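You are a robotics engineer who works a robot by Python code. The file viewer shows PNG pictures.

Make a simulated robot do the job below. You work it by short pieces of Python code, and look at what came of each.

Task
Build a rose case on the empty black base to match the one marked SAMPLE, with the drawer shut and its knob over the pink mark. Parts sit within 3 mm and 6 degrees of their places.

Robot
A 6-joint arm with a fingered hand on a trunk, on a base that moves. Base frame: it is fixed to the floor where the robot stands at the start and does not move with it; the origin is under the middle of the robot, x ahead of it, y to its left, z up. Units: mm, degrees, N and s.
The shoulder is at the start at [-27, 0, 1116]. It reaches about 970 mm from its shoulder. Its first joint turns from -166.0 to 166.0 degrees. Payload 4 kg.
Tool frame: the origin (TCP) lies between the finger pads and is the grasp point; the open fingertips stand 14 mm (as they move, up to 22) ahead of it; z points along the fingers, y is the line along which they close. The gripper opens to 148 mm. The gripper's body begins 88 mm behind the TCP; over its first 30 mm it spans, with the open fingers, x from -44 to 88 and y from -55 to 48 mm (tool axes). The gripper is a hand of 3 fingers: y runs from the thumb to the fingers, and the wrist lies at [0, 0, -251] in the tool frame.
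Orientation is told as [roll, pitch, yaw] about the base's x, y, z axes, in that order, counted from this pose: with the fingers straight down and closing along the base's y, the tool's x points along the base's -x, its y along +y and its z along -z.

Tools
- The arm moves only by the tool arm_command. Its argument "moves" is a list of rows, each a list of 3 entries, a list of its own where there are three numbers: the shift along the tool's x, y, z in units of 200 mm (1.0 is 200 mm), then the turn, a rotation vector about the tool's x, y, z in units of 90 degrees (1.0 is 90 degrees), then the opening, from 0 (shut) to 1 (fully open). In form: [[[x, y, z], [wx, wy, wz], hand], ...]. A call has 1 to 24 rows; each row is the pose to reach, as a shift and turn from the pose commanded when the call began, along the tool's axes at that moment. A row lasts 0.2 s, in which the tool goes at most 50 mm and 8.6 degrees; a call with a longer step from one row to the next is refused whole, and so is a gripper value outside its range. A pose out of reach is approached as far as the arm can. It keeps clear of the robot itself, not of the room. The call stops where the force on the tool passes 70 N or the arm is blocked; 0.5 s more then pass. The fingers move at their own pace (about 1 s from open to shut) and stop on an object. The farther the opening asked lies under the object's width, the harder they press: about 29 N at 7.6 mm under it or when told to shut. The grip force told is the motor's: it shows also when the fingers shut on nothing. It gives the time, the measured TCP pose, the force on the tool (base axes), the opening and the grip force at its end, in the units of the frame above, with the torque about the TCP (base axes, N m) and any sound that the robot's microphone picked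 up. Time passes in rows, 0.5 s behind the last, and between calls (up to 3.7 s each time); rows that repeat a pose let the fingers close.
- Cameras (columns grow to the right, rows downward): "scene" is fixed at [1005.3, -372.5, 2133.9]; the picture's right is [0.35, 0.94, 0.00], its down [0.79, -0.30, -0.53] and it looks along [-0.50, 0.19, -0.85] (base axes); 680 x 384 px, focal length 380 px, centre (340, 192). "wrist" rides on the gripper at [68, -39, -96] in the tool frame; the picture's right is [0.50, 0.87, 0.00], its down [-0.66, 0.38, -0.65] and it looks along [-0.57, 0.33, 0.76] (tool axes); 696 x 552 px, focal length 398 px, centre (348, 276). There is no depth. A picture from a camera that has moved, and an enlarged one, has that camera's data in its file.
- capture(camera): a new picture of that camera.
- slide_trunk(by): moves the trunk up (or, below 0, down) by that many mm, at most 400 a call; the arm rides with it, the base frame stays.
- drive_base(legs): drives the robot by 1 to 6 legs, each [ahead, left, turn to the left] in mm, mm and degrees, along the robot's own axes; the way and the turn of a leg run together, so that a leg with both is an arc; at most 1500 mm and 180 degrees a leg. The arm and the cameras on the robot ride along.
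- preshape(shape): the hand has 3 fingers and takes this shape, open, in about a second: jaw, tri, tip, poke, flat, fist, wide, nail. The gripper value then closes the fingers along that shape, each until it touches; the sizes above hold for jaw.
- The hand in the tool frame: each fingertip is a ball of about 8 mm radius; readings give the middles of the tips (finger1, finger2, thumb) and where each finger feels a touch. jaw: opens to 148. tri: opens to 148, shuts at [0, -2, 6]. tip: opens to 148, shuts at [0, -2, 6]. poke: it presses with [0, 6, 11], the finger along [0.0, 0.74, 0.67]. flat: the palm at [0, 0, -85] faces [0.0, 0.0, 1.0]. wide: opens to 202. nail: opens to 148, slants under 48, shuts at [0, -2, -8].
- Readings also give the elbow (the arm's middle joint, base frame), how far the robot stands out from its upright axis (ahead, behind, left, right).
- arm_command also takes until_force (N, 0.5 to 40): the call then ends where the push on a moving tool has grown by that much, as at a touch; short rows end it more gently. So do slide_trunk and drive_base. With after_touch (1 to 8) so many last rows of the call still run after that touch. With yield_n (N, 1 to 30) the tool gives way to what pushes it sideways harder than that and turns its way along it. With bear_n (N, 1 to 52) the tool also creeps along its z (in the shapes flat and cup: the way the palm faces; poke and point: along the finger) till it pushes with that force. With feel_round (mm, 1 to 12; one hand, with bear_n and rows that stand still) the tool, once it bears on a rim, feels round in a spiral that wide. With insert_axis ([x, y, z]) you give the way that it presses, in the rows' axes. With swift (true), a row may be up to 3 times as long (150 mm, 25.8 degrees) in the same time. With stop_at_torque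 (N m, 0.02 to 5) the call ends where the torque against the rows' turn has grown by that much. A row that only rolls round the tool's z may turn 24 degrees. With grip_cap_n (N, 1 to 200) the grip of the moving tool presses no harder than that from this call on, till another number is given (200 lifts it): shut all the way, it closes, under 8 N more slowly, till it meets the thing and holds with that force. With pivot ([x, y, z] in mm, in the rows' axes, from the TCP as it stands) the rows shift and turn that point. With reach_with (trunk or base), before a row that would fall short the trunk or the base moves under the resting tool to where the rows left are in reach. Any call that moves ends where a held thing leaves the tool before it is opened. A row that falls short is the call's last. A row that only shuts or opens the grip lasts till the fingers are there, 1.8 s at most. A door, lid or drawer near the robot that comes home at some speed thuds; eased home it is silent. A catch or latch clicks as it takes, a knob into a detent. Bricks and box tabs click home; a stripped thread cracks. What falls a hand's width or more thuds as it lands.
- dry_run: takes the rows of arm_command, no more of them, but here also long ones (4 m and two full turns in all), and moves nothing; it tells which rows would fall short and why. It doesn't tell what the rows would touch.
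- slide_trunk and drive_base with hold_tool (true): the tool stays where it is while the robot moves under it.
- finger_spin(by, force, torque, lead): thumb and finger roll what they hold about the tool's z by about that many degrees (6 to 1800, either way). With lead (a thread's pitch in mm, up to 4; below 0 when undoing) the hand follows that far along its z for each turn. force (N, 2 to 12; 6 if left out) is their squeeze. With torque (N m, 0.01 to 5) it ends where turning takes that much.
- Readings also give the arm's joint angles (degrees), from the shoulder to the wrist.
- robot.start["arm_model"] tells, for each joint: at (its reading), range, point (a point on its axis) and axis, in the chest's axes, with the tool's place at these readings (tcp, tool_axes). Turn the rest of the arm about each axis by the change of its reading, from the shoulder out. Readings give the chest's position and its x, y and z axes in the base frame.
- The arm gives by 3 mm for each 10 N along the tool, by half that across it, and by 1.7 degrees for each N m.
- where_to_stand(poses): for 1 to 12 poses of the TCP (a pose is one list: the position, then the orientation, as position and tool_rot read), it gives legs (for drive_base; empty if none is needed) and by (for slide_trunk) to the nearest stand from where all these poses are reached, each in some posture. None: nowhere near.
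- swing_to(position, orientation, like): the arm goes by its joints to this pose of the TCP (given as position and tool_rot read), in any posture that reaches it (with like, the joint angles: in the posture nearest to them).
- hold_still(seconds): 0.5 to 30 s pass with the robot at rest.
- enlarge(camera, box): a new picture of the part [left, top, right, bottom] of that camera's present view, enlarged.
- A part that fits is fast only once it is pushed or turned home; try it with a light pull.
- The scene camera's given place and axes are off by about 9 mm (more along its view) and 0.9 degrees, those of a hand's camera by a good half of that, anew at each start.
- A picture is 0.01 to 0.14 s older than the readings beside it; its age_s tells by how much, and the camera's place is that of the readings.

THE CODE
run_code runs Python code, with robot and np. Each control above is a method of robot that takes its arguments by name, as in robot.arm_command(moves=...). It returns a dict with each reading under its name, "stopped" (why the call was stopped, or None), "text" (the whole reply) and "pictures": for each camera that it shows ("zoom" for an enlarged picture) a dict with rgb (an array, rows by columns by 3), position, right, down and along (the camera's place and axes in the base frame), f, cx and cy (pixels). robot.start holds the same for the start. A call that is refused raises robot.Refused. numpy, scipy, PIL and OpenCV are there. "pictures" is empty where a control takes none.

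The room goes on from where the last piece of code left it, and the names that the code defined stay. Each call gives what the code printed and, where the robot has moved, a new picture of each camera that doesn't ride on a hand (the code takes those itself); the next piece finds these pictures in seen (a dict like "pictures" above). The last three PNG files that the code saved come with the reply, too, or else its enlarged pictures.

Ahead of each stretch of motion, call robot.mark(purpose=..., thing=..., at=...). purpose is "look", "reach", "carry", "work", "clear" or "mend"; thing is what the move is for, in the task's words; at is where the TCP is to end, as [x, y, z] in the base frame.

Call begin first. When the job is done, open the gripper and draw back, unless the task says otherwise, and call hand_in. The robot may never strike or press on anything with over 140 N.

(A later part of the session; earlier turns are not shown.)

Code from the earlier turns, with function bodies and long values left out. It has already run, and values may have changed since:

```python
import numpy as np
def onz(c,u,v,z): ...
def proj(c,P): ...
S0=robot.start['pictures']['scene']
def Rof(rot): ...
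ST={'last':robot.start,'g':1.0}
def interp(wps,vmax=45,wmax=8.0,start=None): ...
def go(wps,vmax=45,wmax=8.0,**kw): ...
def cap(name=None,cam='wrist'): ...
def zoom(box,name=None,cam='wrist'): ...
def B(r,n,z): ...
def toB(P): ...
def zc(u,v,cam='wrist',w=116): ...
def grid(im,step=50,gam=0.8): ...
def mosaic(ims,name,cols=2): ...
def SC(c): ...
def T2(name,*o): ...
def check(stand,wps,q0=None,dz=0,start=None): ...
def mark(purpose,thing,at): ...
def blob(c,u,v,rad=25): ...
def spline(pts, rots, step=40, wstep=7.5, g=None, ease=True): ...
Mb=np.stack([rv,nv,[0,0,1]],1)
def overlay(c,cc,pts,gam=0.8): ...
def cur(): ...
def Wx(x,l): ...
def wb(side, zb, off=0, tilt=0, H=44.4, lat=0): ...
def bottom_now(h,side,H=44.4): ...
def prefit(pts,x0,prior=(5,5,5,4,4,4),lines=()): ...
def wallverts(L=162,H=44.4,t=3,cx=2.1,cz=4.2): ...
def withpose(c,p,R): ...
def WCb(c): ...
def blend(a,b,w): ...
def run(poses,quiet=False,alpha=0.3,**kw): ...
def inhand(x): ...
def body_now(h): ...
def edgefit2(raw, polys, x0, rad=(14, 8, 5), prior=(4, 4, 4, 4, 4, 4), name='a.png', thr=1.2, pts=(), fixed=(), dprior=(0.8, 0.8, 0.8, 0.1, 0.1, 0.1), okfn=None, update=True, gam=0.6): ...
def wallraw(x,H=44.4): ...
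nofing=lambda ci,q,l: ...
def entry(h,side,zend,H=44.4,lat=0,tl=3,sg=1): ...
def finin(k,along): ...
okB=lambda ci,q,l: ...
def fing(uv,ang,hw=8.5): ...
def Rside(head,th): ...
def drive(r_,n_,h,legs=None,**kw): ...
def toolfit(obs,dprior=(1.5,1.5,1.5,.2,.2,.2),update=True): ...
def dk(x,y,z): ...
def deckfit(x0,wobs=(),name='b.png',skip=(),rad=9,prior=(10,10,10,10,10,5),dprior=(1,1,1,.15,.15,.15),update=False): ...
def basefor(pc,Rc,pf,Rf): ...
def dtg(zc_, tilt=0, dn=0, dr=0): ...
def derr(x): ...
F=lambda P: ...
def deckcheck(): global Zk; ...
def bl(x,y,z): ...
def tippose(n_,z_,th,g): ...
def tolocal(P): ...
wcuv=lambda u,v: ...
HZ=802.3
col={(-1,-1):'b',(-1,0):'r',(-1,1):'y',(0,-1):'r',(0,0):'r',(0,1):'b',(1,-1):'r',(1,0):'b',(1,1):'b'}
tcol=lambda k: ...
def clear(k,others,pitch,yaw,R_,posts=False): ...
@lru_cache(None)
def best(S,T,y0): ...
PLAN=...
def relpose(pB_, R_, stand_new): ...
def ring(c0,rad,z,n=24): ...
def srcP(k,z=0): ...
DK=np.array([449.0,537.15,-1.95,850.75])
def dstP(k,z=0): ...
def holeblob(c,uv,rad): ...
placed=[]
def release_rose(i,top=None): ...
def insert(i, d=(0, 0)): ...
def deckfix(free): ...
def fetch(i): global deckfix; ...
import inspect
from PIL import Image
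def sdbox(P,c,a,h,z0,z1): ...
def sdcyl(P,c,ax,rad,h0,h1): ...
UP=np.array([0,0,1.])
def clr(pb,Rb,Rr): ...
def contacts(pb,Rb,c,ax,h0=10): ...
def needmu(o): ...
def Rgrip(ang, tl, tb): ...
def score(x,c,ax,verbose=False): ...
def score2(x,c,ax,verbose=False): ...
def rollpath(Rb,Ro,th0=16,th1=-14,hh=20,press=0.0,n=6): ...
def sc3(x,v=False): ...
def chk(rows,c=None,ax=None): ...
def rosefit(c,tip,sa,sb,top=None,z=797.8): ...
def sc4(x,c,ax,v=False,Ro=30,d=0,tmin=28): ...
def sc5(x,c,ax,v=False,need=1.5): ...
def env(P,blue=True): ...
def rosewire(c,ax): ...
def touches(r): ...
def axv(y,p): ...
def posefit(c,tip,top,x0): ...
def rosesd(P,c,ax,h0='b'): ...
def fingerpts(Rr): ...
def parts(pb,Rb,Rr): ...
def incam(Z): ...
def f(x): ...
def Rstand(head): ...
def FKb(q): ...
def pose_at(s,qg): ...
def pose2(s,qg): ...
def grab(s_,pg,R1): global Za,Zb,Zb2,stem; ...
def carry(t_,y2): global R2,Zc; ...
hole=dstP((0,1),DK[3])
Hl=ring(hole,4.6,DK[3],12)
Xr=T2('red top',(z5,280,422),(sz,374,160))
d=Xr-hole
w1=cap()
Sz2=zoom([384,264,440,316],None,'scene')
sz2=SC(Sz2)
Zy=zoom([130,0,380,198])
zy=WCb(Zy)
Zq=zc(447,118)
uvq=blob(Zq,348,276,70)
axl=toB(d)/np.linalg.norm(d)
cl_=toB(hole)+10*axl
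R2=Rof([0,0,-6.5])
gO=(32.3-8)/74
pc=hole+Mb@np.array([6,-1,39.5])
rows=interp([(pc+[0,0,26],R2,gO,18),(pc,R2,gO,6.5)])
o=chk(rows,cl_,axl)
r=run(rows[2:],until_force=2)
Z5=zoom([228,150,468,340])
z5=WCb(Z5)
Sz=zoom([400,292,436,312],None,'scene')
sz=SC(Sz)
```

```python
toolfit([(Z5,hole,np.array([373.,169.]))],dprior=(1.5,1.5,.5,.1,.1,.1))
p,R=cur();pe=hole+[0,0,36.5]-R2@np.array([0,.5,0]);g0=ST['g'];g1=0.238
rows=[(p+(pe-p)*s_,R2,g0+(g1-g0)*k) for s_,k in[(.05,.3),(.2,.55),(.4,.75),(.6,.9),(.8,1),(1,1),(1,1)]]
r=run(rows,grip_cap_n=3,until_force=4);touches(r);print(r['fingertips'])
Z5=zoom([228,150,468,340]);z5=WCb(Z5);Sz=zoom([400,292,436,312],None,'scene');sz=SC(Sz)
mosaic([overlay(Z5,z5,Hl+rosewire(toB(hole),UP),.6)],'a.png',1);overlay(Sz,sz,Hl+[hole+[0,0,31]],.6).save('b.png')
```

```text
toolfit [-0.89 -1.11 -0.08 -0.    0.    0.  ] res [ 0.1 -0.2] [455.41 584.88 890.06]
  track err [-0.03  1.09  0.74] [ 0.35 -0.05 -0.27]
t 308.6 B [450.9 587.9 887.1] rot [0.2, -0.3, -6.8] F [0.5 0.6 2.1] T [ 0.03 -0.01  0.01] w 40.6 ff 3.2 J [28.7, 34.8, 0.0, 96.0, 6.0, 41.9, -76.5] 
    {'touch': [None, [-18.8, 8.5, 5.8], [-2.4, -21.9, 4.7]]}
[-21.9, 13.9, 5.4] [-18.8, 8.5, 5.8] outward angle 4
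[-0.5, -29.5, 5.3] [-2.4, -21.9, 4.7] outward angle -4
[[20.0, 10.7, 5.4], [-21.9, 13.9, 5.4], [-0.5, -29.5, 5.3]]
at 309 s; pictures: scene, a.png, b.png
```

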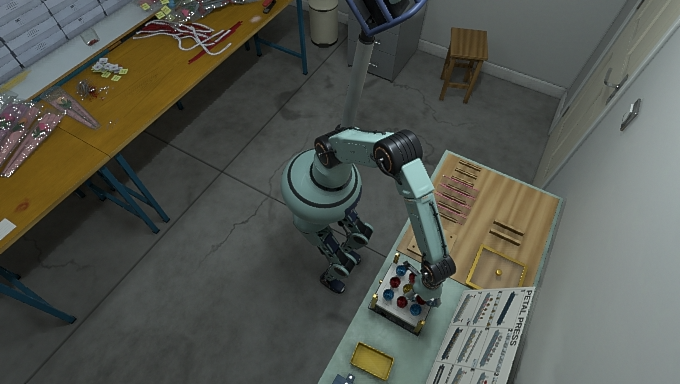

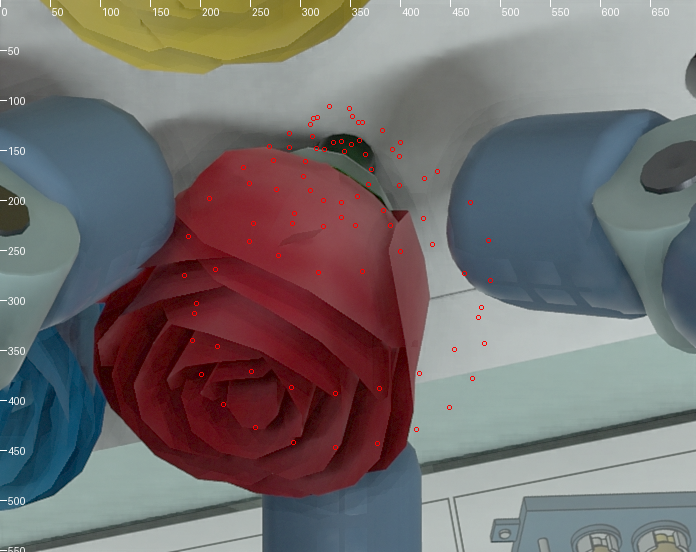

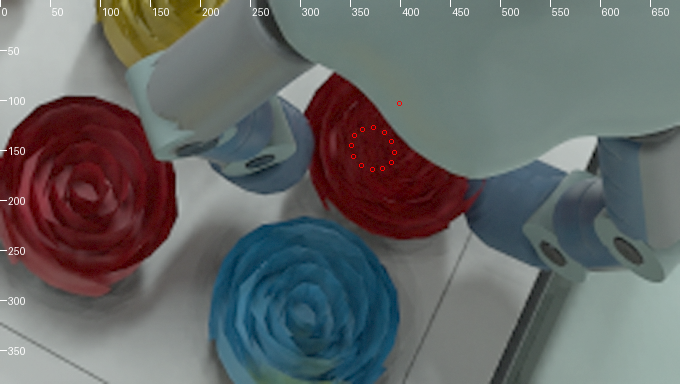

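```python
Xr=T2('red top',(z5,250,403),(sz,388,143));print(toB(Xr-hole))
p,R=cur();g1=ST['g'];mark('mend','red rose',p+Mb@np.array([-9.5,-1,0]))
r=run([(p+Mb@np.array([-9.3*s_,-1.0*s_,1.6*(1-(1-s_)**2)]),R2,g1) for s_ in(.15,.35,.6,.85,1)],until_force=4);touches(r);print(r['fingertips'])
Z5=zoom([208,150,448,340]);z5=WCb(Z5);Sz=zoom([400,292,436,312],None,'scene');sz=SC(Sz)
mosaic([overlay(Z5,z5,Hl+[hole+[0,0,h] for h in(31,36,41)]+ring(hole,16,DK[3]+44),.6)],'a.png',1);overlay(Sz,sz,[hole+[0,0,h] for h in(31,36,41)]+ring(hole,17,DK[3]+42),.6).save('b.png')
```

```text
red top [462.25 588.36 890.69] [1.1, 1.1]
[11.55  1.32 39.94]
  track err [ 1.02 -0.29 -1.02] [-0.03  0.04 -0.28]
t 310.0 B [442.9 585.4 887.5] rot [0.0, 0.1, -6.8] F [ 0.7 -1.   1. ] T [-0.04 -0.03 -0.01] w 38.4 ff 3.4 J [27.9, 34.2, 0.0, 97.0, 5.6, 41.9, -75.5] 
    {'touch': [None, [-18.0, 7.6, 6.1], [-1.0, -21.7, 6.4]]}
[-22.4, 12.9, 4.8] [-18.0, 7.6, 6.1] outward angle 11
[-0.1, -29.1, 5.4] [-1.0, -21.7, 6.4] outward angle 8
[[18.1, 11.2, 4.6], [-22.4, 12.9, 4.8], [-0.1, -29.1, 5.4]]
at 310 s; pictures: scene, a.png, b.png
```

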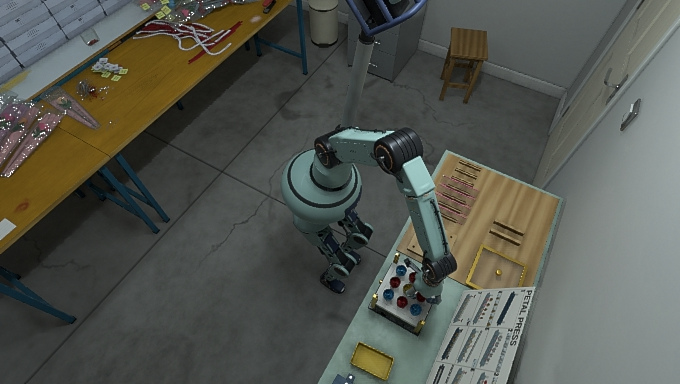

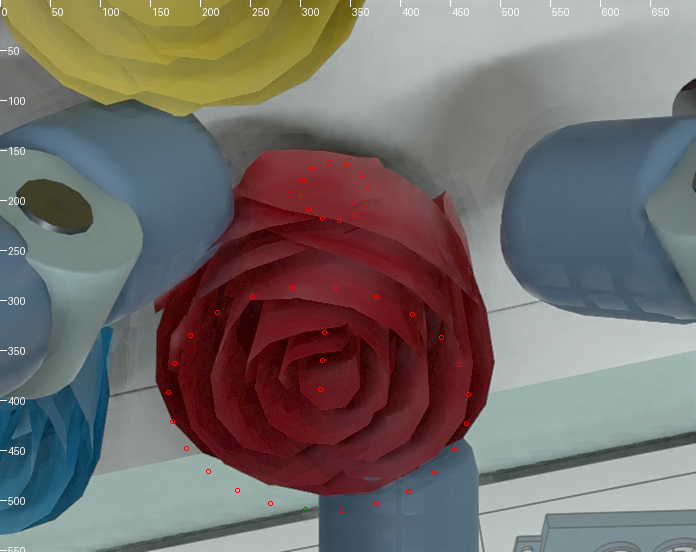

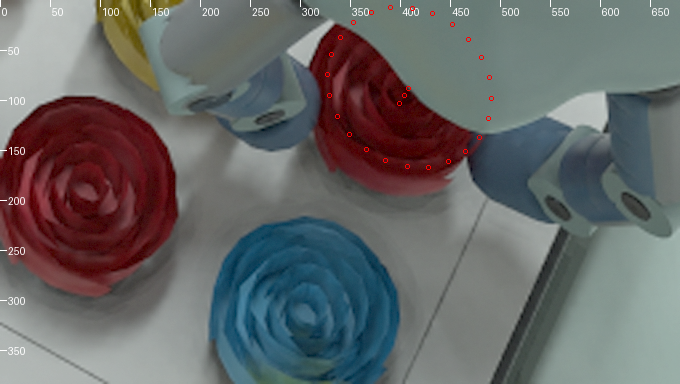

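```python
p,R=cur();mark('mend','red rose',p-[0,0,8])
r=go([(p+Mb@np.array([0,0.4,-9.5]),R2,g1,2.4)],until_force=2.0);touches(r);p2,R=cur();print('went',(p-p2)[2])
pcn=hole-R2@np.array([0,.5,0]);pcn[2]=p2[2]+1
gO=0.33
r=run([(p2,R2,.29),(p2+(pcn-p2)*.1,R2,.33),(p2+(pcn-p2)*.45+[0,0,.5],R2,gO),(p2+(pcn-p2)*.8+[0,0,2],R2,gO),(pcn+[0,0,4],R2,gO)],grip_cap_n=11);touches(r)
Z5=zoom([228,150,468,340]);z5=WCb(Z5);Sz=zoom([400,292,436,312],None,'scene');sz=SC(Sz)
mosaic([overlay(Z5,z5,[hole+[0,0,h] for h in(31,36,41)]+ring(hole,16,DK[3]+36),.6)],'a.png',1);overlay(Sz,sz,[hole+[0,0,h] for h in(31,36,41)]+ring(hole,17,DK[3]+34),.6).save('b.png')
```

```text
t 311.6 B [441.7 588.  881. ] rot [0.1, 0.1, -6.7] F [-0.2 -0.4 -0.8] T [0.04 0.   0.02] w 38.4 ff 3.3 J [27.8, 35.0, 0.0, 96.9, 5.7, 41.2, -75.5] STOP stopped in row 4: the force on the tool changed by as much as was asked; the commanded pose now lies on the row's line, as far along as the tool got
    {'touch': [None, [-17.8, 7.4, 5.3], [-1.6, -21.9, 5.8]]}
[-21.5, 11.5, 5.1] [-17.8, 7.4, 5.3] outward angle 2
[0.0, -27.6, 5.5] [-1.6, -21.9, 5.8] outward angle 3
went 7.602200735583438
  track err [ 1.83  0.2  -0.29] [-0.04  0.08  0.3 ]
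t 313.2 B [453.6 586.7 885.6] rot [0.0, 0.1, -6.2] F [ 0.8 -0.4 -0.2] T [ 0.01 -0.03 -0.03] w 48.2 ff 0.0 J [28.8, 35.1, 0.0, 95.8, 5.8, 42.2, -77.0] 
no touch
at 313 s; pictures: scene, a.png, b.png
```

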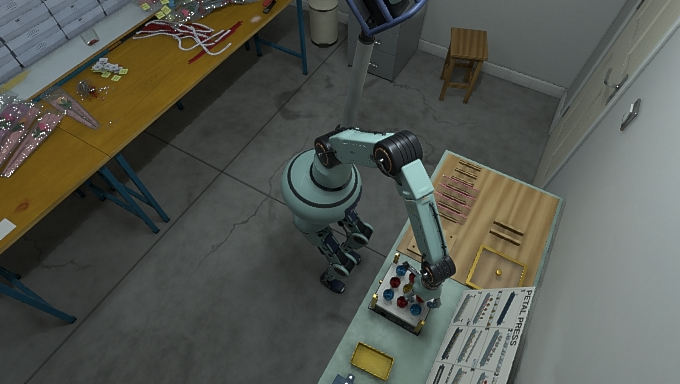

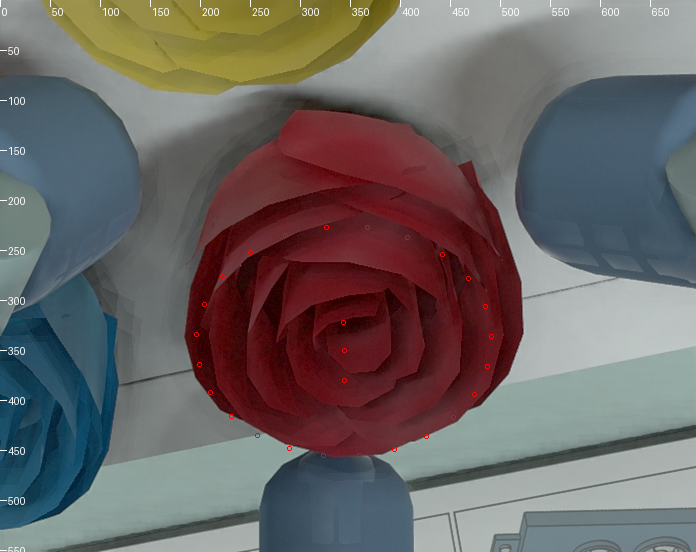

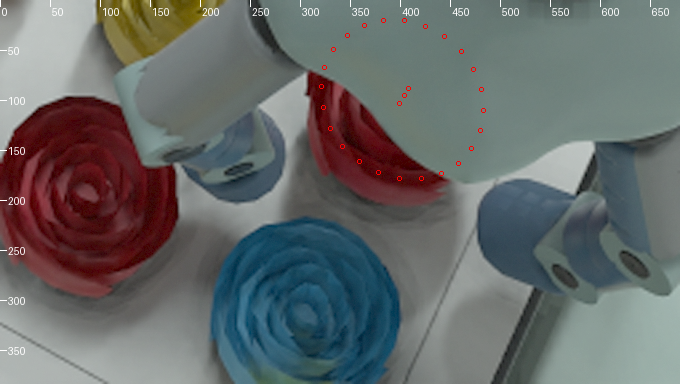

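```python
placed.append((0,1));p,R=cur()
R1=Rof([0,0,12]);pg=srcP((1,0),828.8)-R1@np.array([0.4,1.0,0])
mark('clear','red rose',p+[0,0,50]);r=run([(p+[0,0,z],R2,.33) for z in(8,22,45)],quiet=True)
Sz=zoom([384,264,440,316],None,'scene');w0=cap();I0=overlay(w0,WCb(w0),[dstP(k,DK[3]+31) for k in placed],.7)
mark('reach','blue rose',pg);p,R=cur();mid=(p+pg)/2;mid[2]=958
wp=[(p+Mb@np.array([-15,-3,22]),R,.33),(mid,R1,0.32),(pg+[0,0,62]+(mid-pg)*[.06,.06,0],R1,0.32),(pg+[0,0,32],R1,0.32)]
rows=spline([p]+[k[0] for k in wp],[R]+[k[1] for k in wp],42,7.5,[.33,.33,.32,.32,.32]);print(min(clr(toB(a),Mb.T@b,[32]*3) for a,b,_ in rows[:-2]))
r=run(rows)
w1=cap();c1=WCb(w1);Za=zoom([228,110,468,300]);P=ring(srcP((1,0)),19,834)+[srcP((1,0),835)]
Sz=zoom([384,264,440,316],None,'scene');J=Image.new('RGB',(696,552));J.paste(overlay(Sz,SC(Sz),[dstP(k,DK[3]+31) for k in placed],.7))
mosaic([I0,J,overlay(w1,c1,[srcP(k,HZ) for k in col],.7),overlay(Za,WCb(Za),P,.6)],'a.png')
```

```text
39.48115505751361
  track err [-0.14  0.7   0.05] [-0.02 -0.11  0.06]
t 316.5 B [254.8 546.3 860.3] rot [-0.1, 0.0, 12.1] F [ 0.2  0.2 -0.2] T [ 0.01 -0.02  0.03] w 46.9 ff 0.1 J [7.8, 26.9, 0.0, 118.0, 2.1, 27.0, -72.1]
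at 316 s; pictures: scene, a.png
```

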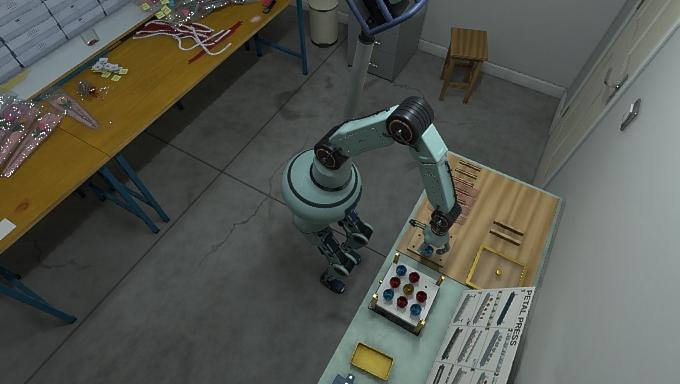

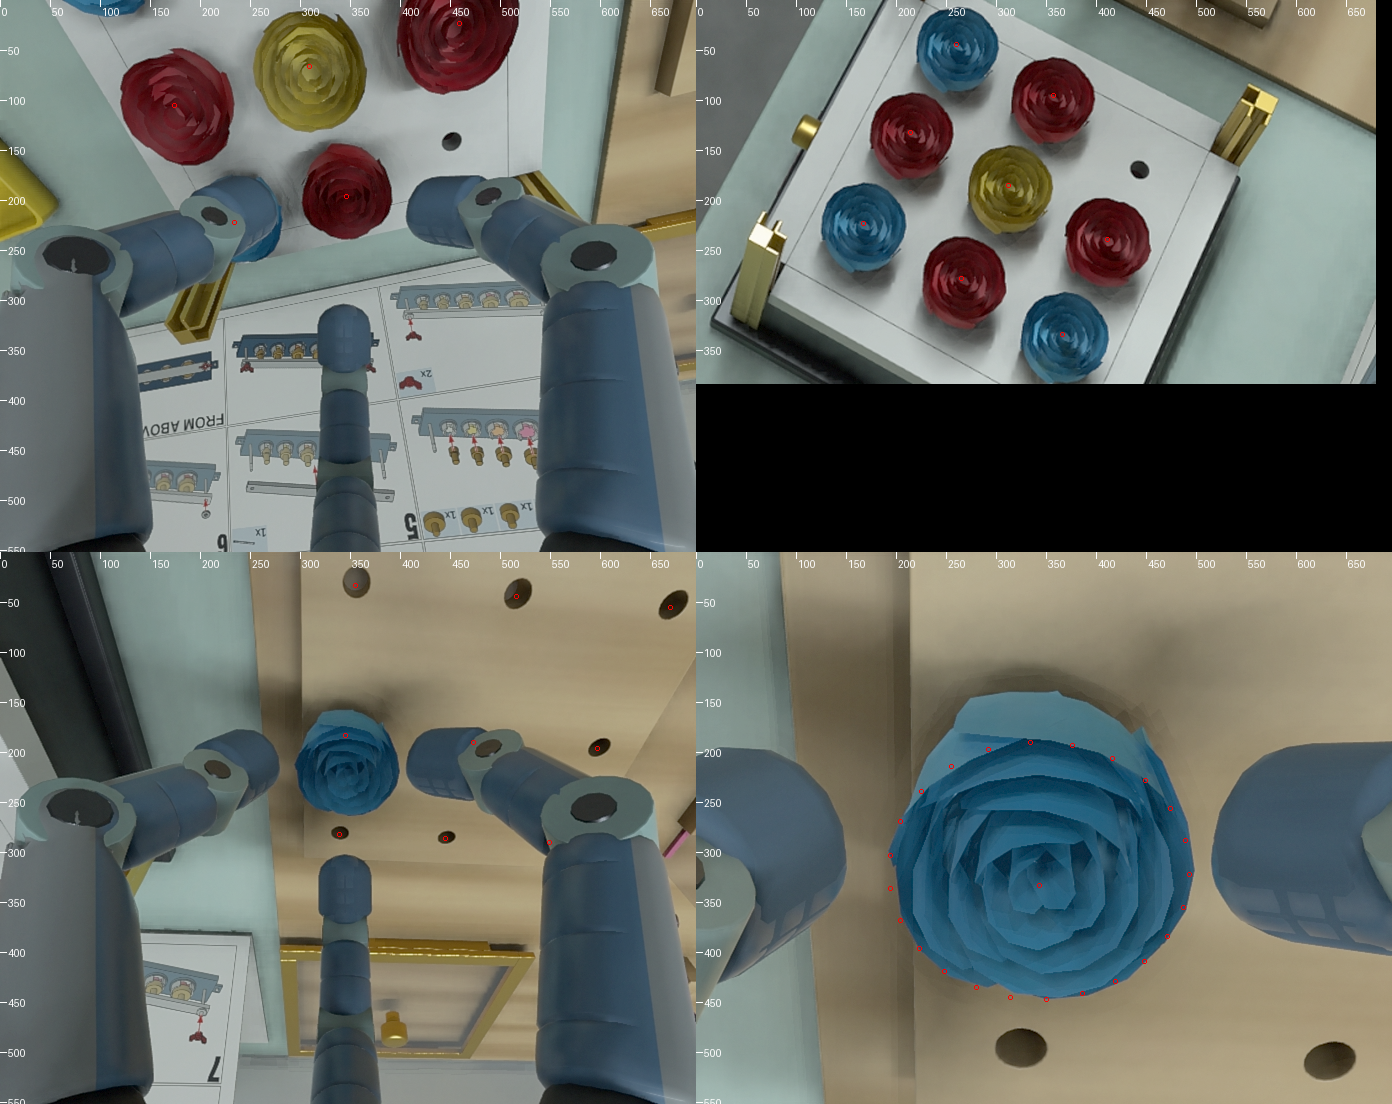

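```python
LID=[]
for bx in([270,370,420,489],[410,370,560,489],[270,433,420,552],[350,433,500,552]):
    Z=zoom(bx);LID.append((Z,WCb(Z)))
rose_col='b';tgt=(-1,1)
r,sh=grab((1,0),pg+Mb@np.array([-.3,-.2,0]),R1)
assert not r['stopped'] and np.abs(sh).max()<12
r=carry((-1,1),12)
```

```text
track err [ 0.1  -0.04 -0.65] [ 0.05 -0.09 -0.02]
t 319.5 B [255.5 545.1 828. ] rot [-0.1, 0.0, 12.0] F [-0.  -0.1 -0. ] T [-0.   -0.04 -0.03] w 33.6 ff 11.6 J [7.7, 31.1, 0.0, 118.0, 2.5, 22.9, -72.4] 
    {'touch': [[14.3, 10.3, 5.1], [-15.3, 8.2, 5.0], [1.3, -17.3, 4.9]]}
[20.0, 12.0, 4.7] [14.3, 10.3, 5.1] outward angle 4
[-19.9, 11.4, 5.1] [-15.3, 8.2, 5.0] outward angle -1
[0.2, -22.9, 6.0] [1.3, -17.3, 4.9] outward angle -11
  track err [ 1.   -0.59 -0.19] [ 0.01 -0.08  0.07]
t 321.0 B [256.8 544.7 849.1] rot [-0.1, 0.0, 12.0] F [ 0.3 -0.1  0.2] T [ 0.01  0.   -0.01] w 33.5 ff 11.0 J [7.8, 28.2, 0.0, 118.3, 2.3, 25.5, -72.2] 
    {'touch': [[15.2, 9.6, 4.5], [-14.8, 7.8, 5.6], [0.4, -18.1, 5.3]]}
[20.0, 12.0, 4.7] [15.2, 9.6, 4.5] outward angle -2
[-18.8, 11.5, 4.7] [-14.8, 7.8, 5.6] outward angle 9
[0.2, -22.9, 6.0] [0.4, -18.1, 5.3] outward angle -8
shift px [2 0] 0.96 stem [ 0.1   0.87 38.31]
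clear 8.3 rose 1.7
  track err [-0.89  0.74  0.47] [-0.18  0.08  0.02]
t 323.5 B [401.  588.8 919.1] rot [-0.1, 0.3, 12.0] F [-0.1  0.1  0.3] T [-0.01 -0.02  0.02] w 33.6 ff 11.3 J [23.8, 29.2, 0.0, 99.8, 4.8, 43.8, -89.5] 
    {'touch': [[15.2, 10.5, 4.6], [-15.4, 8.6, 4.7], [1.7, -17.3, 5.7]]}
[20.0, 12.0, 4.7] [15.2, 10.5, 4.6] outward angle -1
[-18.8, 11.5, 4.7] [-15.4, 8.6, 4.7] outward angle 0
[0.2, -22.9, 6.0] [1.7, -17.3, 5.7] outward angle -3
holes used 0
shift px [3 1] 0.88
at 323 s; pictures: scene, a.png
```

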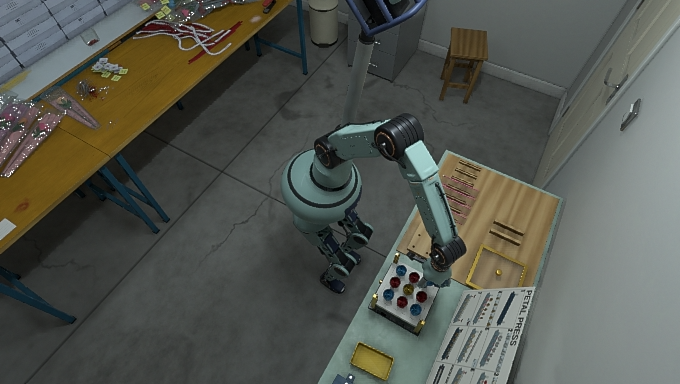

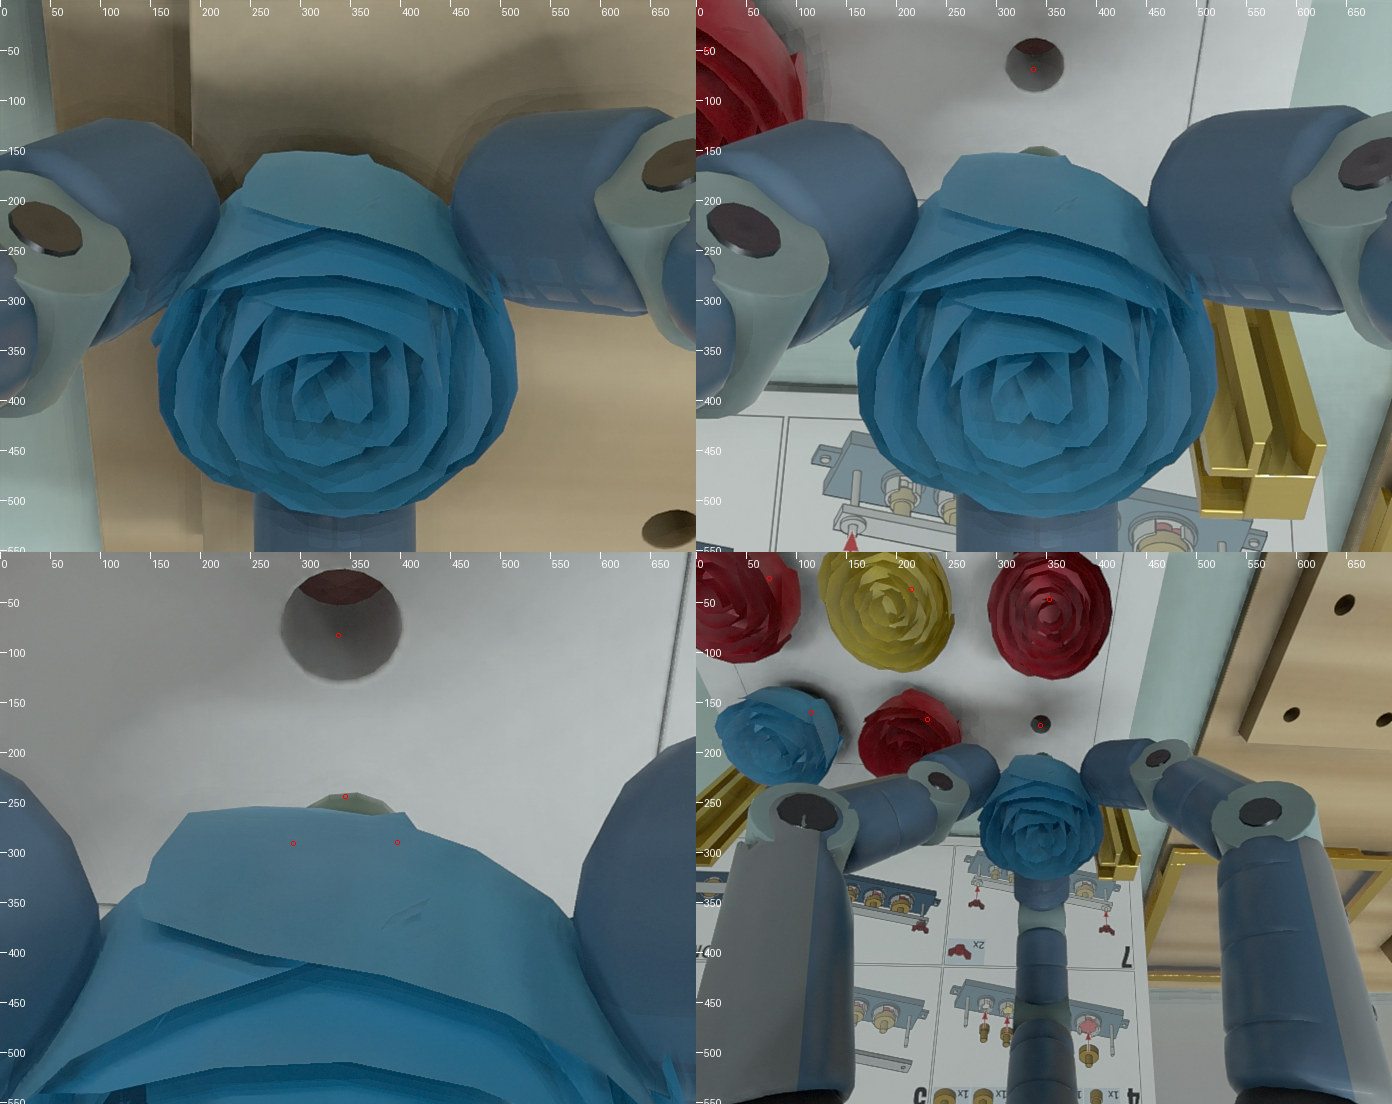

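```python
Zs=zoom([288,160,404,252]);hole=dstP((-1,1),DK[3]);toolfit([(Zs,hole,np.array([341.,73.]))],dprior=(1.5,1.5,.6,.1,.1,.1))
PLAN=list(PLAN);ok=insert(8,(0.25,0.2));print(ok)
if ok:
    p,R=cur();mark('clear','blue rose',p+[0,0,60]);r=run([(p,R,.24),(p+[0,0,1],R,.3),(p+[0,0,2],R,.34),(p+[0,0,3],R,.34)]);touches(r)
    Z5=zoom([228,150,468,340]);overlay(Z5,WCb(Z5),[hole+[0,0,31]]+ring(hole,16,DK[3]+36),.6).save('a.png')
```

```text
toolfit [ 0.13  0.79  0.06  0.   -0.   -0.  ] res [-0.   0.1] [401.49 589.43 919.26]
t 325.9 B [401.7 587.4 874.4] rot [-0.1, 0.2, 12.0] F [-0.3  0.5  1.1] T [-0.01 -0.03  0.04] w 34.8 ff 10.9 J [23.6, 33.6, 0.0, 100.7, 5.2, 38.5, -89.9] STOP stopped in row 4: the force on the tool changed by as much as was asked; the commanded pose now lies on the row's line, as far along as the tool got
    {'touch': [[15.7, 10.5, 5.2], [-15.6, 8.0, 4.7], [1.3, -16.7, 4.6]]}
above seat -1.6
shift in hand px [2 4] 0.9
True
  track err [-0.18 -0.16 -0.08] [-0.03  0.01  0.  ]
t 327.2 B [401.  587.4 878.4] rot [-0.1, 0.2, 12.0] F [-0.2 -0.7 -0.1] T [-0.02  0.01 -0.02] w 48.8 ff 0.1 J [23.6, 33.3, 0.0, 100.7, 5.2, 38.8, -89.9] 
no touch
at 327 s; pictures: scene, a.png
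```

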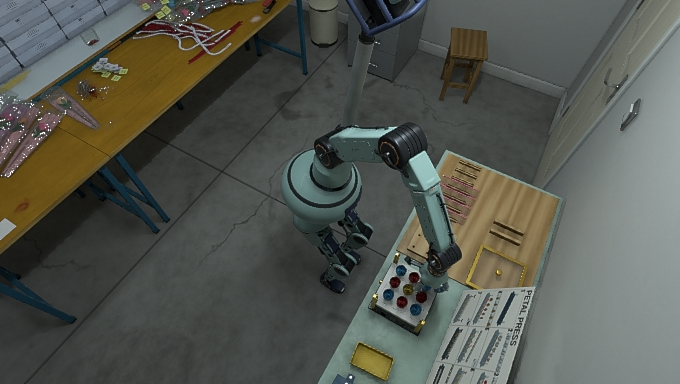

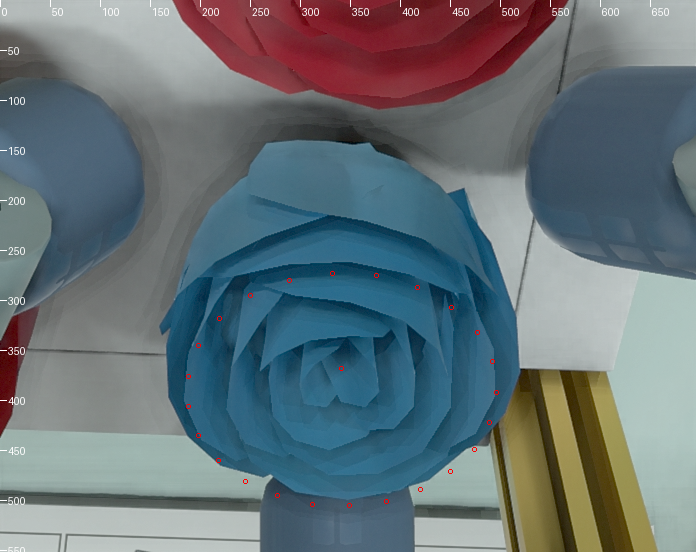

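```python
placed.append((-1,1))
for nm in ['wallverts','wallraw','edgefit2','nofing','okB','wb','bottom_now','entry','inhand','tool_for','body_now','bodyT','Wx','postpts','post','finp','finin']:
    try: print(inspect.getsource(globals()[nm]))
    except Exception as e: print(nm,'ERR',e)
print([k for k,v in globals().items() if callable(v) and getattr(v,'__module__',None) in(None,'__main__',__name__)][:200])
S=SC(seen['scene']);u,v=proj(S,B(-15,554,815));print(u,v)
Sp=zoom([u-45,v-28,u+45,v+23],None,'scene');grid(Sp['rgb'],gam=.8).resize((1360,768),Image.BICUBIC).save('a.png')
```

```text
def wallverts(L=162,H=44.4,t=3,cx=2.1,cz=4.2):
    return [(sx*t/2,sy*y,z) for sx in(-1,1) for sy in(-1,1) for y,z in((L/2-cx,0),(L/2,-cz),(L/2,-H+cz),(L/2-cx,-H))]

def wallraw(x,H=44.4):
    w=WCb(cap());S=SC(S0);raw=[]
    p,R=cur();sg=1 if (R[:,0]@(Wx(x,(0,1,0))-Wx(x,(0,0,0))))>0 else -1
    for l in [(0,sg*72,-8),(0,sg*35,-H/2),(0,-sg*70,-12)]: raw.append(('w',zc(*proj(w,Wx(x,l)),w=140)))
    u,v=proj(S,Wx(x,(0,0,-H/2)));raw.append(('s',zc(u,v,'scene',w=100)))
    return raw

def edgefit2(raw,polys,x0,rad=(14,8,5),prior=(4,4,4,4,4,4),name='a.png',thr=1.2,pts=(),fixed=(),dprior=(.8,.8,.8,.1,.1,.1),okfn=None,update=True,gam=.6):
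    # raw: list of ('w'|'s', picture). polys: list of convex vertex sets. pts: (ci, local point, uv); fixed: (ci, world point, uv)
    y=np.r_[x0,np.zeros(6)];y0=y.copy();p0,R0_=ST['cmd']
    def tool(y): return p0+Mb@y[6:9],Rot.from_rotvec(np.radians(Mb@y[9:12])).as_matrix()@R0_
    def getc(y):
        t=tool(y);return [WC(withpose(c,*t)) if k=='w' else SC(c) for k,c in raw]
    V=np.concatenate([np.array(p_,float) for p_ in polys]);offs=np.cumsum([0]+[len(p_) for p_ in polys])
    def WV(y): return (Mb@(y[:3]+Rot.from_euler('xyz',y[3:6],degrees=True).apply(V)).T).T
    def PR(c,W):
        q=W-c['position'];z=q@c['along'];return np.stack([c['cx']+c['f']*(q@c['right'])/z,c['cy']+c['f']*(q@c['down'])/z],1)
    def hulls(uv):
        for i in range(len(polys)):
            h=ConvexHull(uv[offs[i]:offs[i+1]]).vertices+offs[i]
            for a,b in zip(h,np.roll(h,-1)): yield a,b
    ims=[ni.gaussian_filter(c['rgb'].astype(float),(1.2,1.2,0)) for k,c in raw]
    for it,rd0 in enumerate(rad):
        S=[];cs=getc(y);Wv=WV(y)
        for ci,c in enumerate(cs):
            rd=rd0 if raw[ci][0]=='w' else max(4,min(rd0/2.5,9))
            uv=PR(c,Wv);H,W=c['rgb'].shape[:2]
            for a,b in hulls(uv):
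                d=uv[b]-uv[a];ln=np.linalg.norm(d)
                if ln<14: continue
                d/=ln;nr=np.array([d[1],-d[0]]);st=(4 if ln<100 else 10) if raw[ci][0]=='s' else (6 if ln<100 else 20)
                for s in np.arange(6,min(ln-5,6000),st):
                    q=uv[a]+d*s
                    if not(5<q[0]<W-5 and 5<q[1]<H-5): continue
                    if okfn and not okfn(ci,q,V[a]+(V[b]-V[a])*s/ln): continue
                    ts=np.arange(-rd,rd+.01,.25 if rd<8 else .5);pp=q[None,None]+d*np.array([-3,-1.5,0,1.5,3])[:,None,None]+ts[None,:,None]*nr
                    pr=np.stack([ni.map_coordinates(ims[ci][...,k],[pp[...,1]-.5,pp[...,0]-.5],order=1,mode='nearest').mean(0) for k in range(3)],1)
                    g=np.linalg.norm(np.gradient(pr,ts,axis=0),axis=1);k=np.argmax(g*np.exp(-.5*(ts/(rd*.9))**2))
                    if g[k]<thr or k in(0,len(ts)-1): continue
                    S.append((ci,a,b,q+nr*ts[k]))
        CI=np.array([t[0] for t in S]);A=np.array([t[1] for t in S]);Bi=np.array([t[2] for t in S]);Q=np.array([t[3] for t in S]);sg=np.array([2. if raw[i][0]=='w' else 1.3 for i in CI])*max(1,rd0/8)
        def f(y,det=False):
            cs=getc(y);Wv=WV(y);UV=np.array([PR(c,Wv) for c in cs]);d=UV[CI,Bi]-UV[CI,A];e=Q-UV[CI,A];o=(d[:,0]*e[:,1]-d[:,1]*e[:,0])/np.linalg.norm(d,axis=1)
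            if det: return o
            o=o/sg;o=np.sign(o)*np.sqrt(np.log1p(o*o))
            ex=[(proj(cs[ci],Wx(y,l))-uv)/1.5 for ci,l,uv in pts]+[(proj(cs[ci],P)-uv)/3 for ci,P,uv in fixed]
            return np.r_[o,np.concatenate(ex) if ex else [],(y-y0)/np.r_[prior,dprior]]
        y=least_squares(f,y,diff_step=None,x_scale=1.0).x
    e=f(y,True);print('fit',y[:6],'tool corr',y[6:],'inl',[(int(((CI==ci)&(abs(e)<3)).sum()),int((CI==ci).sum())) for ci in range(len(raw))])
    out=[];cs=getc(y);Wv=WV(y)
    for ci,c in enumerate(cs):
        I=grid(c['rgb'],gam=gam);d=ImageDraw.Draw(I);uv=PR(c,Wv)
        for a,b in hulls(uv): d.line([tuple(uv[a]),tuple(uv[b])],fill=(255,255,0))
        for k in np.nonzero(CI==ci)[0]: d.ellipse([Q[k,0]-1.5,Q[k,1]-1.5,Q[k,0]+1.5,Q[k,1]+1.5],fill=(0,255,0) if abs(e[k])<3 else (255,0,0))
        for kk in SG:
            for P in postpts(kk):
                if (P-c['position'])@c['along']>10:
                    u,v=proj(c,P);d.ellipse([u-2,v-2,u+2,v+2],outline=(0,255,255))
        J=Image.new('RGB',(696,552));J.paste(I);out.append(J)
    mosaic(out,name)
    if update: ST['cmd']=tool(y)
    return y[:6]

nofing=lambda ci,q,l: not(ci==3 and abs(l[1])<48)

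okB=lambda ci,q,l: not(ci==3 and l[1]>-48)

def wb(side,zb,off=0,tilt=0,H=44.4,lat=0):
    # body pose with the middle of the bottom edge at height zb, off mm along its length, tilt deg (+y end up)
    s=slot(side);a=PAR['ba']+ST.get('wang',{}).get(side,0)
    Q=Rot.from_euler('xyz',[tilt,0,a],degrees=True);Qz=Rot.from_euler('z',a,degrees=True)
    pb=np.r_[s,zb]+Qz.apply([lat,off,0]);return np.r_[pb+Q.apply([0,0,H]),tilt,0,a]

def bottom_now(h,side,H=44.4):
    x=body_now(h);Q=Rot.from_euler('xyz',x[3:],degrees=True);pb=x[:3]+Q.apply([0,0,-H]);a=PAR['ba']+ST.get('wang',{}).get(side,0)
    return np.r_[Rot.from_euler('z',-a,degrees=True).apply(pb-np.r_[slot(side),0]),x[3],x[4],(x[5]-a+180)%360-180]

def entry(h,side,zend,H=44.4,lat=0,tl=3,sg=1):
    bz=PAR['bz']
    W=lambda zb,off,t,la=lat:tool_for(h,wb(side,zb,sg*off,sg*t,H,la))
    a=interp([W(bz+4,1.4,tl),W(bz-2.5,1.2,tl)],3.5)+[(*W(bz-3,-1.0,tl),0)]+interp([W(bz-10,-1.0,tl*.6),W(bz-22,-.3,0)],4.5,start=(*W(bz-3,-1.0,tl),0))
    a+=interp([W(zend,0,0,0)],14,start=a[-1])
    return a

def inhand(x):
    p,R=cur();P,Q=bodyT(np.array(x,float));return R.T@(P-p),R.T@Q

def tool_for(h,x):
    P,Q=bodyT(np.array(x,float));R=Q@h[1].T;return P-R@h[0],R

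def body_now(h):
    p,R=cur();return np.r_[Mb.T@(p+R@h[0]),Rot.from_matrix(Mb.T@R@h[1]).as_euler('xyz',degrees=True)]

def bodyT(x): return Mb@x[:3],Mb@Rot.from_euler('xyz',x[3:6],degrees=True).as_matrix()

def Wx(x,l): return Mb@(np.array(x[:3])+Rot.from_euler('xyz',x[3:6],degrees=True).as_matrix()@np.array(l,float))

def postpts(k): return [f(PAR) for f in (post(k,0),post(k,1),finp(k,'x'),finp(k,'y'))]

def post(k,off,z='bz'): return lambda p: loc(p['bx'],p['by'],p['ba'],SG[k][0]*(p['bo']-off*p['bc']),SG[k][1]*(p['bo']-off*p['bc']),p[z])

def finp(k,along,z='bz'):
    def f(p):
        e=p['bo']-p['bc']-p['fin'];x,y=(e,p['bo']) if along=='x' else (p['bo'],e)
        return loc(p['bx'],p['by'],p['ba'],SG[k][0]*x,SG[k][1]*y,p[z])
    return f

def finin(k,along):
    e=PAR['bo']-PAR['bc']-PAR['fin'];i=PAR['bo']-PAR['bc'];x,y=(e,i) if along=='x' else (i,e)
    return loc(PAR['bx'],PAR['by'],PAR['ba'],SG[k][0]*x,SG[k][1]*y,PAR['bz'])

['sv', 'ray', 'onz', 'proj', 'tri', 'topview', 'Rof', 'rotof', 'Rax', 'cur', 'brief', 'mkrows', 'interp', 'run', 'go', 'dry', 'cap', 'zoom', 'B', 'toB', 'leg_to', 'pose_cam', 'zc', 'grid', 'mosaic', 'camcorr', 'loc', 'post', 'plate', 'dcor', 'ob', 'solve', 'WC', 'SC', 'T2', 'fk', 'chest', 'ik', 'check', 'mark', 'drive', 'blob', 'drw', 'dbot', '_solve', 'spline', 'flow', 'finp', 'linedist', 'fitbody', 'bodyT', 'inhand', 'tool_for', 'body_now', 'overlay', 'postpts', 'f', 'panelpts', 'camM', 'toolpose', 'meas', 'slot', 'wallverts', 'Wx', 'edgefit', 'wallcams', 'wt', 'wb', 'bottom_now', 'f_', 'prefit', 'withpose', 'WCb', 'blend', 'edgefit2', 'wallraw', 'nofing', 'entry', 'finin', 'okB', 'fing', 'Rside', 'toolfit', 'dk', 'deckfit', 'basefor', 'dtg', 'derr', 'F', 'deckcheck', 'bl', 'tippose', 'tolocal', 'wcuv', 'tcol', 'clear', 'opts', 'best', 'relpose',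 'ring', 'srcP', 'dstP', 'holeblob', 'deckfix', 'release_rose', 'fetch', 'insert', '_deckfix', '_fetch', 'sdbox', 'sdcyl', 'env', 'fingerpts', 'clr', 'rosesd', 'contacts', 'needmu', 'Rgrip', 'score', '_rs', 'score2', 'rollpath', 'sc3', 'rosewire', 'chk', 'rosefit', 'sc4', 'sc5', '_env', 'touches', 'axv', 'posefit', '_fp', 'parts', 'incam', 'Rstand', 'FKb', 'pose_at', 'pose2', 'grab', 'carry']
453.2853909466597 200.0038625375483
at 327 s; pictures: a.png
```

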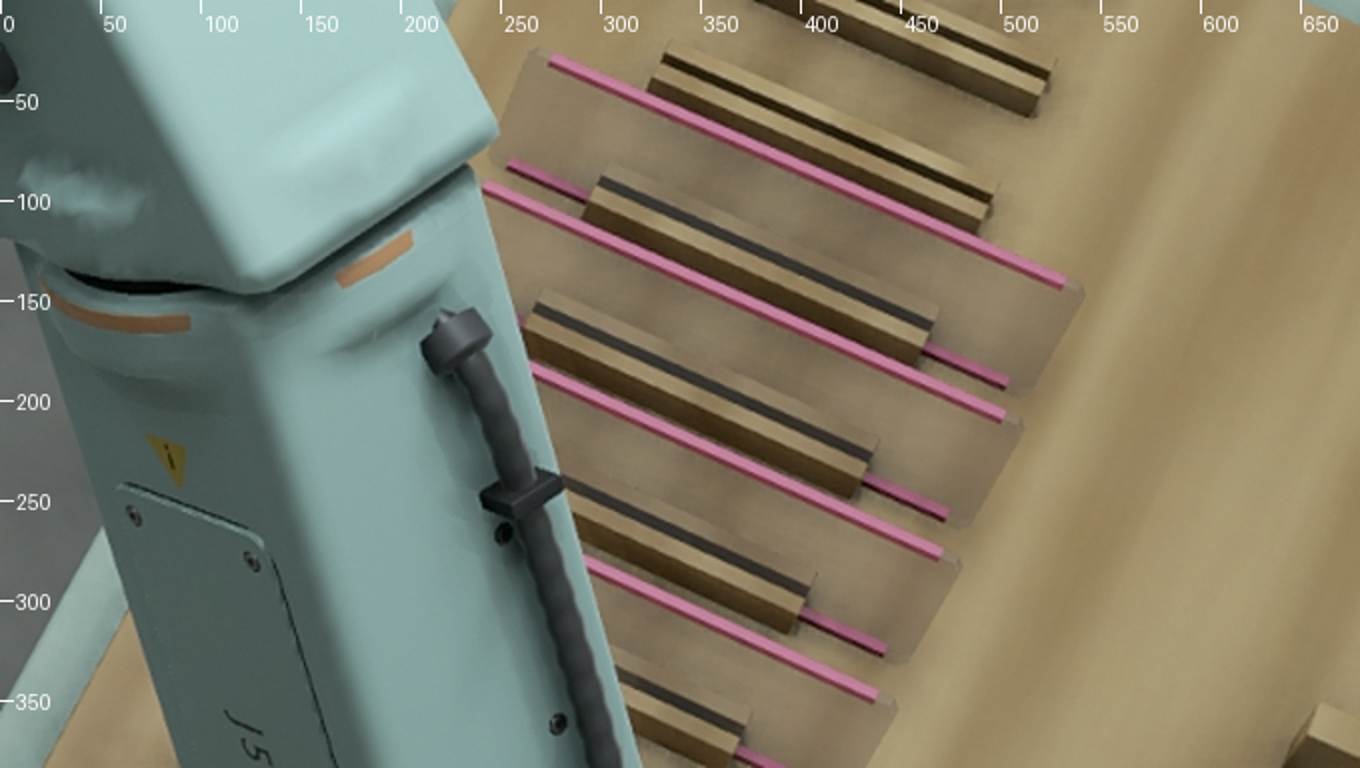

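```python
sp=SC(Sp)
bot=[((254,162),(504,384)),(None,(473,515)),(None,(443,652))]
top=[((274,60),(533,284)),((242,186),(502,415)),(None,(470,553)),(None,(439,697))]
for i,(a,b) in enumerate(bot):
    print('bot',i,[None if k is None else toB(onz(sp,*k,789.5)).round(1) for k in(a,b)])
for zt in(840,843,846):
    print(zt,[[None if k is None else toB(onz(sp,*k,zt)).round(1).tolist() for k in pr] for pr in top])
print('end corner',toB(onz(sp,542,293,839)),toB(onz(sp,263,52,839)))
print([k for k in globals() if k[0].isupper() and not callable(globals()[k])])
```

```text
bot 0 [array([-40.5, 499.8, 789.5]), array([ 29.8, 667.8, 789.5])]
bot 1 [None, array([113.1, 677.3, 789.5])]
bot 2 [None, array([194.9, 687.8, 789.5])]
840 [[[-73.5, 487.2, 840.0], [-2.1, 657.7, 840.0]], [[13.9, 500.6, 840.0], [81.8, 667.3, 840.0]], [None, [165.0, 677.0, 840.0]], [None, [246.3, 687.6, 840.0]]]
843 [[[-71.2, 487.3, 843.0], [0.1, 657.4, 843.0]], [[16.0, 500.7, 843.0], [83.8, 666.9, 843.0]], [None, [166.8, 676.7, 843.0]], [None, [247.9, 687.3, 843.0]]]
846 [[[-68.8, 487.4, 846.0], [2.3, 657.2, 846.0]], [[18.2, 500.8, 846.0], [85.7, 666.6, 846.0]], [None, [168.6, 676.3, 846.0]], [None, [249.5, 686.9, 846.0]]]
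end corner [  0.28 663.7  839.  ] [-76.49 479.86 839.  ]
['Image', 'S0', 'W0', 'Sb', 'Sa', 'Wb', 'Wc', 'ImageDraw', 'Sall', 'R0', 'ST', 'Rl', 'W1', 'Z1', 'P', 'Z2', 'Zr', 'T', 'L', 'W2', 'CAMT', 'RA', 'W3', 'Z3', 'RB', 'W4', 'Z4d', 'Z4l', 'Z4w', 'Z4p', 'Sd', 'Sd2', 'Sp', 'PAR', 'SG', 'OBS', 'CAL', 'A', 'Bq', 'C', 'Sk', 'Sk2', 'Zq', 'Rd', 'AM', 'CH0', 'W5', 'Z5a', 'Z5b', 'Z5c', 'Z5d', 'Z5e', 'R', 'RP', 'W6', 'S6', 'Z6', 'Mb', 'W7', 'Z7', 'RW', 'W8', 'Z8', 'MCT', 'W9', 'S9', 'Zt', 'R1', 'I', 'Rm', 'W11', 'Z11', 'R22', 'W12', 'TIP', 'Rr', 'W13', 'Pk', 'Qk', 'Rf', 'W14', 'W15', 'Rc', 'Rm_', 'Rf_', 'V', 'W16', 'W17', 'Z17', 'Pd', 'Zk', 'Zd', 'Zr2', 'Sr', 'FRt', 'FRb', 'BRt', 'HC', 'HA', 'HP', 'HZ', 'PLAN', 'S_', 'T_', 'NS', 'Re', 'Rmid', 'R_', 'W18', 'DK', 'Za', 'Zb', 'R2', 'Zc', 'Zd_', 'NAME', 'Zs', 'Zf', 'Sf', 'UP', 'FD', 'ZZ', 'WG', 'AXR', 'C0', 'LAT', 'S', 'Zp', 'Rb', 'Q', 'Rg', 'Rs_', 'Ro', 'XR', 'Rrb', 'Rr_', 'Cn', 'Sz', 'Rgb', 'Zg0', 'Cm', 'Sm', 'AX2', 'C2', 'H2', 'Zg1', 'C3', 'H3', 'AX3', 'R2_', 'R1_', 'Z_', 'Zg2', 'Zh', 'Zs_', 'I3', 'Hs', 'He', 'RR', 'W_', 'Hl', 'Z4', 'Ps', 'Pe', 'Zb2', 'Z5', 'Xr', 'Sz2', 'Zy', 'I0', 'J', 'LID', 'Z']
at 327 s; pictures: none, as the robot has not moved
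```

```python
hf=lambda k:None if k is None else (k[0],k[1]/2)
bot=[[hf(k) for k in pr] for pr in bot];top=[[hf(k) for k in pr] for pr in top]
for i,(a,b) in enumerate(bot):
    print('bot',i,[None if k is None else toB(onz(sp,*k,789.5)).round(1) for k in(a,b)])
for zt in(838,841,844):
    print(zt,[[None if k is None else toB(onz(sp,*k,zt)).round(1).tolist() for k in pr] for pr in top])
print('end corner',toB(onz(sp,542,146.5,838)),toB(onz(sp,263,26,838)))
p,R=cur();RW=Rof([0,0,-141.46])
q=check(ST['stand'],[(p+[0,0,70],R),(B(60,554,900),RW),(B(60,554,840),RW),(B(536,535,965),RW),(B(536,535,903),RW),(B(-90,556,900),RW),(B(-90,556,840),RW),(B(451,623,965),Rof([0,0,-51.4])),(B(447,450,965),Rof([0,0,-51.4])),(B(447,450,903),Rof([0,0,-51.4])),(B(210,800,828),Rof([0,0,-51.4]))],start=(p,R))
```

```text
bot 0 [array([-93.2, 480.5, 789.5]), array([-89.1, 630.3, 789.5])]
bot 1 [None, array([-39.1, 628.3, 789.5])]
bot 2 [None, array([ 10.9, 627.5, 789.5])]
838 [[[-94.6, 480.0, 838.0], [-91.4, 630.8, 838.0]], [[-45.3, 479.2, 838.0], [-42.1, 628.8, 838.0]], [None, [8.1, 627.1, 838.0]], [None, [58.3, 626.5, 838.0]]]
841 [[[-92.2, 480.1, 841.0], [-89.0, 630.5, 841.0]], [[-43.1, 479.3, 841.0], [-39.8, 628.6, 841.0]], [None, [10.2, 626.9, 841.0]], [None, [60.3, 626.2, 841.0]]]
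844 [[[-89.8, 480.3, 844.0], [-86.7, 630.3, 844.0]], [[-40.8, 479.5, 844.0], [-37.6, 628.3, 844.0]], [None, [12.4, 626.6, 844.0]], [None, [62.3, 626.0, 844.0]]]
end corner [-90.9  635.98 838.  ] [-94.23 473.63 838.  ]
[401. 588. 948.] [ 25.  26.   0.  99.   5.  47. -90.] err 0.0
[ 60. 554. 900.] [-17.  24.   0. 113.  -4.  35. 111.] err 0.0
[ 60. 554. 840.] [-17.  32.   0. 114.  -5.  27. 112.] err 0.0
[536. 535. 965.] [41. 29.  0. 92.  7. 52. 47.] err 0.0
[536. 535. 903.] [40. 35.  0. 94.  7. 45. 46.] err 0.0
[-90. 556. 900.] [-33.  32.   0. 100.  -7.  42. 129.] err 0.0
[-90. 556. 840.] [-33.  39.   0. 100.  -8.  35. 130.] err 0.0
[451. 623. 965.] [ 28.  32.   0.  86.   5.  55. -29.] err 0.0
[447. 450. 965.] [ 39.  14.   0. 118.   8.  41. -43.] err 0.0
[447. 450. 903.] [ 38.  22.   0. 120.   9.  32. -45.] err 0.0
[210. 800. 828.] [ 2. 62.  0. 49.  0. 61. -0.] err 0.0
at 327 s; pictures: none, as the robot has not moved
```

```python
PH=54.5;PANE=[np.array([a,b,842.3,0,0,-1.4]) for a,b in[(-90.8,555.3),(-41.2,553.8),(8.8,552.2),(58.8,551.4)]]
RP_=Rof([0,0,38.54]);print(Mb.T@RP_)
def pgrip(x): return Wx(x,(-2.4,0,-2.0))
def trims(t=3.2,L=150,h=3.0): return [[(a*t/2,b*L/2,z) for a in(-1,1) for b in(-1,1) for z in zz] for zz in((0,-h),(-PH+h,-PH))]
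p,R=cur();pg=pgrip(PANE[3]);mark('clear','blue rose',p+[0,0,50])
r=run([(p+[0,0,z],R,.34) for z in(7,20,42)],quiet=True);p,R=cur();mark('reach','clear pane',pg)
rows=spline([p,p+Mb@np.array([-20,-3,28]),B(250,570,952),pg+Mb@np.array([25,2,70]),pg+[0,0,40]],[R,R,RP_,RP_,RP_],44,7.5,[.34,.3,.17,.17,.17]);print(min(clr(toB(a),Mb.T@b,[8+74*g]*3) for a,b,g in rows))
r=run(rows)
def paneraw(x):
    w=WCb(cap());S=SC(S0);raw=[];p,R=cur();sg=1 if (R[:,0]@(Wx(x,(0,1,0))-Wx(x,(0,0,0))))>0 else -1
    for l in [(0,sg*74,-6),(0,sg*68,-PH+6),(0,-sg*72,-PH/2)]: raw.append(('w',zc(*proj(w,Wx(x,l)),w=140)))
    u,v=proj(S,Wx(x,(0,0,-PH/2)));raw.append(('s',zc(u,v,'scene',w=100)));return raw
def panepts(x): return [Wx(x,l) for P in trims() for l in P]+[Wx(x,l) for l in wallverts(162,PH)]
def show(raw,P,name='a.png',gam=.7):
    o=[]
    for k,c in raw: J=Image.new('RGB',(696,552));J.paste(overlay(c,WCb(c) if k=='w' else SC(c),P,gam));o.append(J)
    mosaic(o,name)
raw=paneraw(PANE[3]);show(raw,panepts(PANE[3]));w1=cap();overlay(w1,WCb(w1),[Wx(x,(0,y,z)) for x in PANE for y in(-75,75) for z in(0,-PH)],.8).save('b.png')
```

```text
[[-0.03 -1.    0.  ]
 [-1.    0.03  0.  ]
 [ 0.    0.   -1.  ]]
18.782248526282245
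  track err [ 0.67 -0.15 -1.08] [-0.02 -0.06 -0.02]
t 331.2 B [ 57.1 551.5 878.8] rot [-0.1, 0.0, 38.6] F [-0.3 -0.5 -1. ] T [-0.01  0.01 -0.01] w 24.5 ff 0.0 J [-17.9, 26.7, 0.0, 113.7, -4.8, 32.0, -67.1]
at 331 s; pictures: scene, a.png, b.png
```

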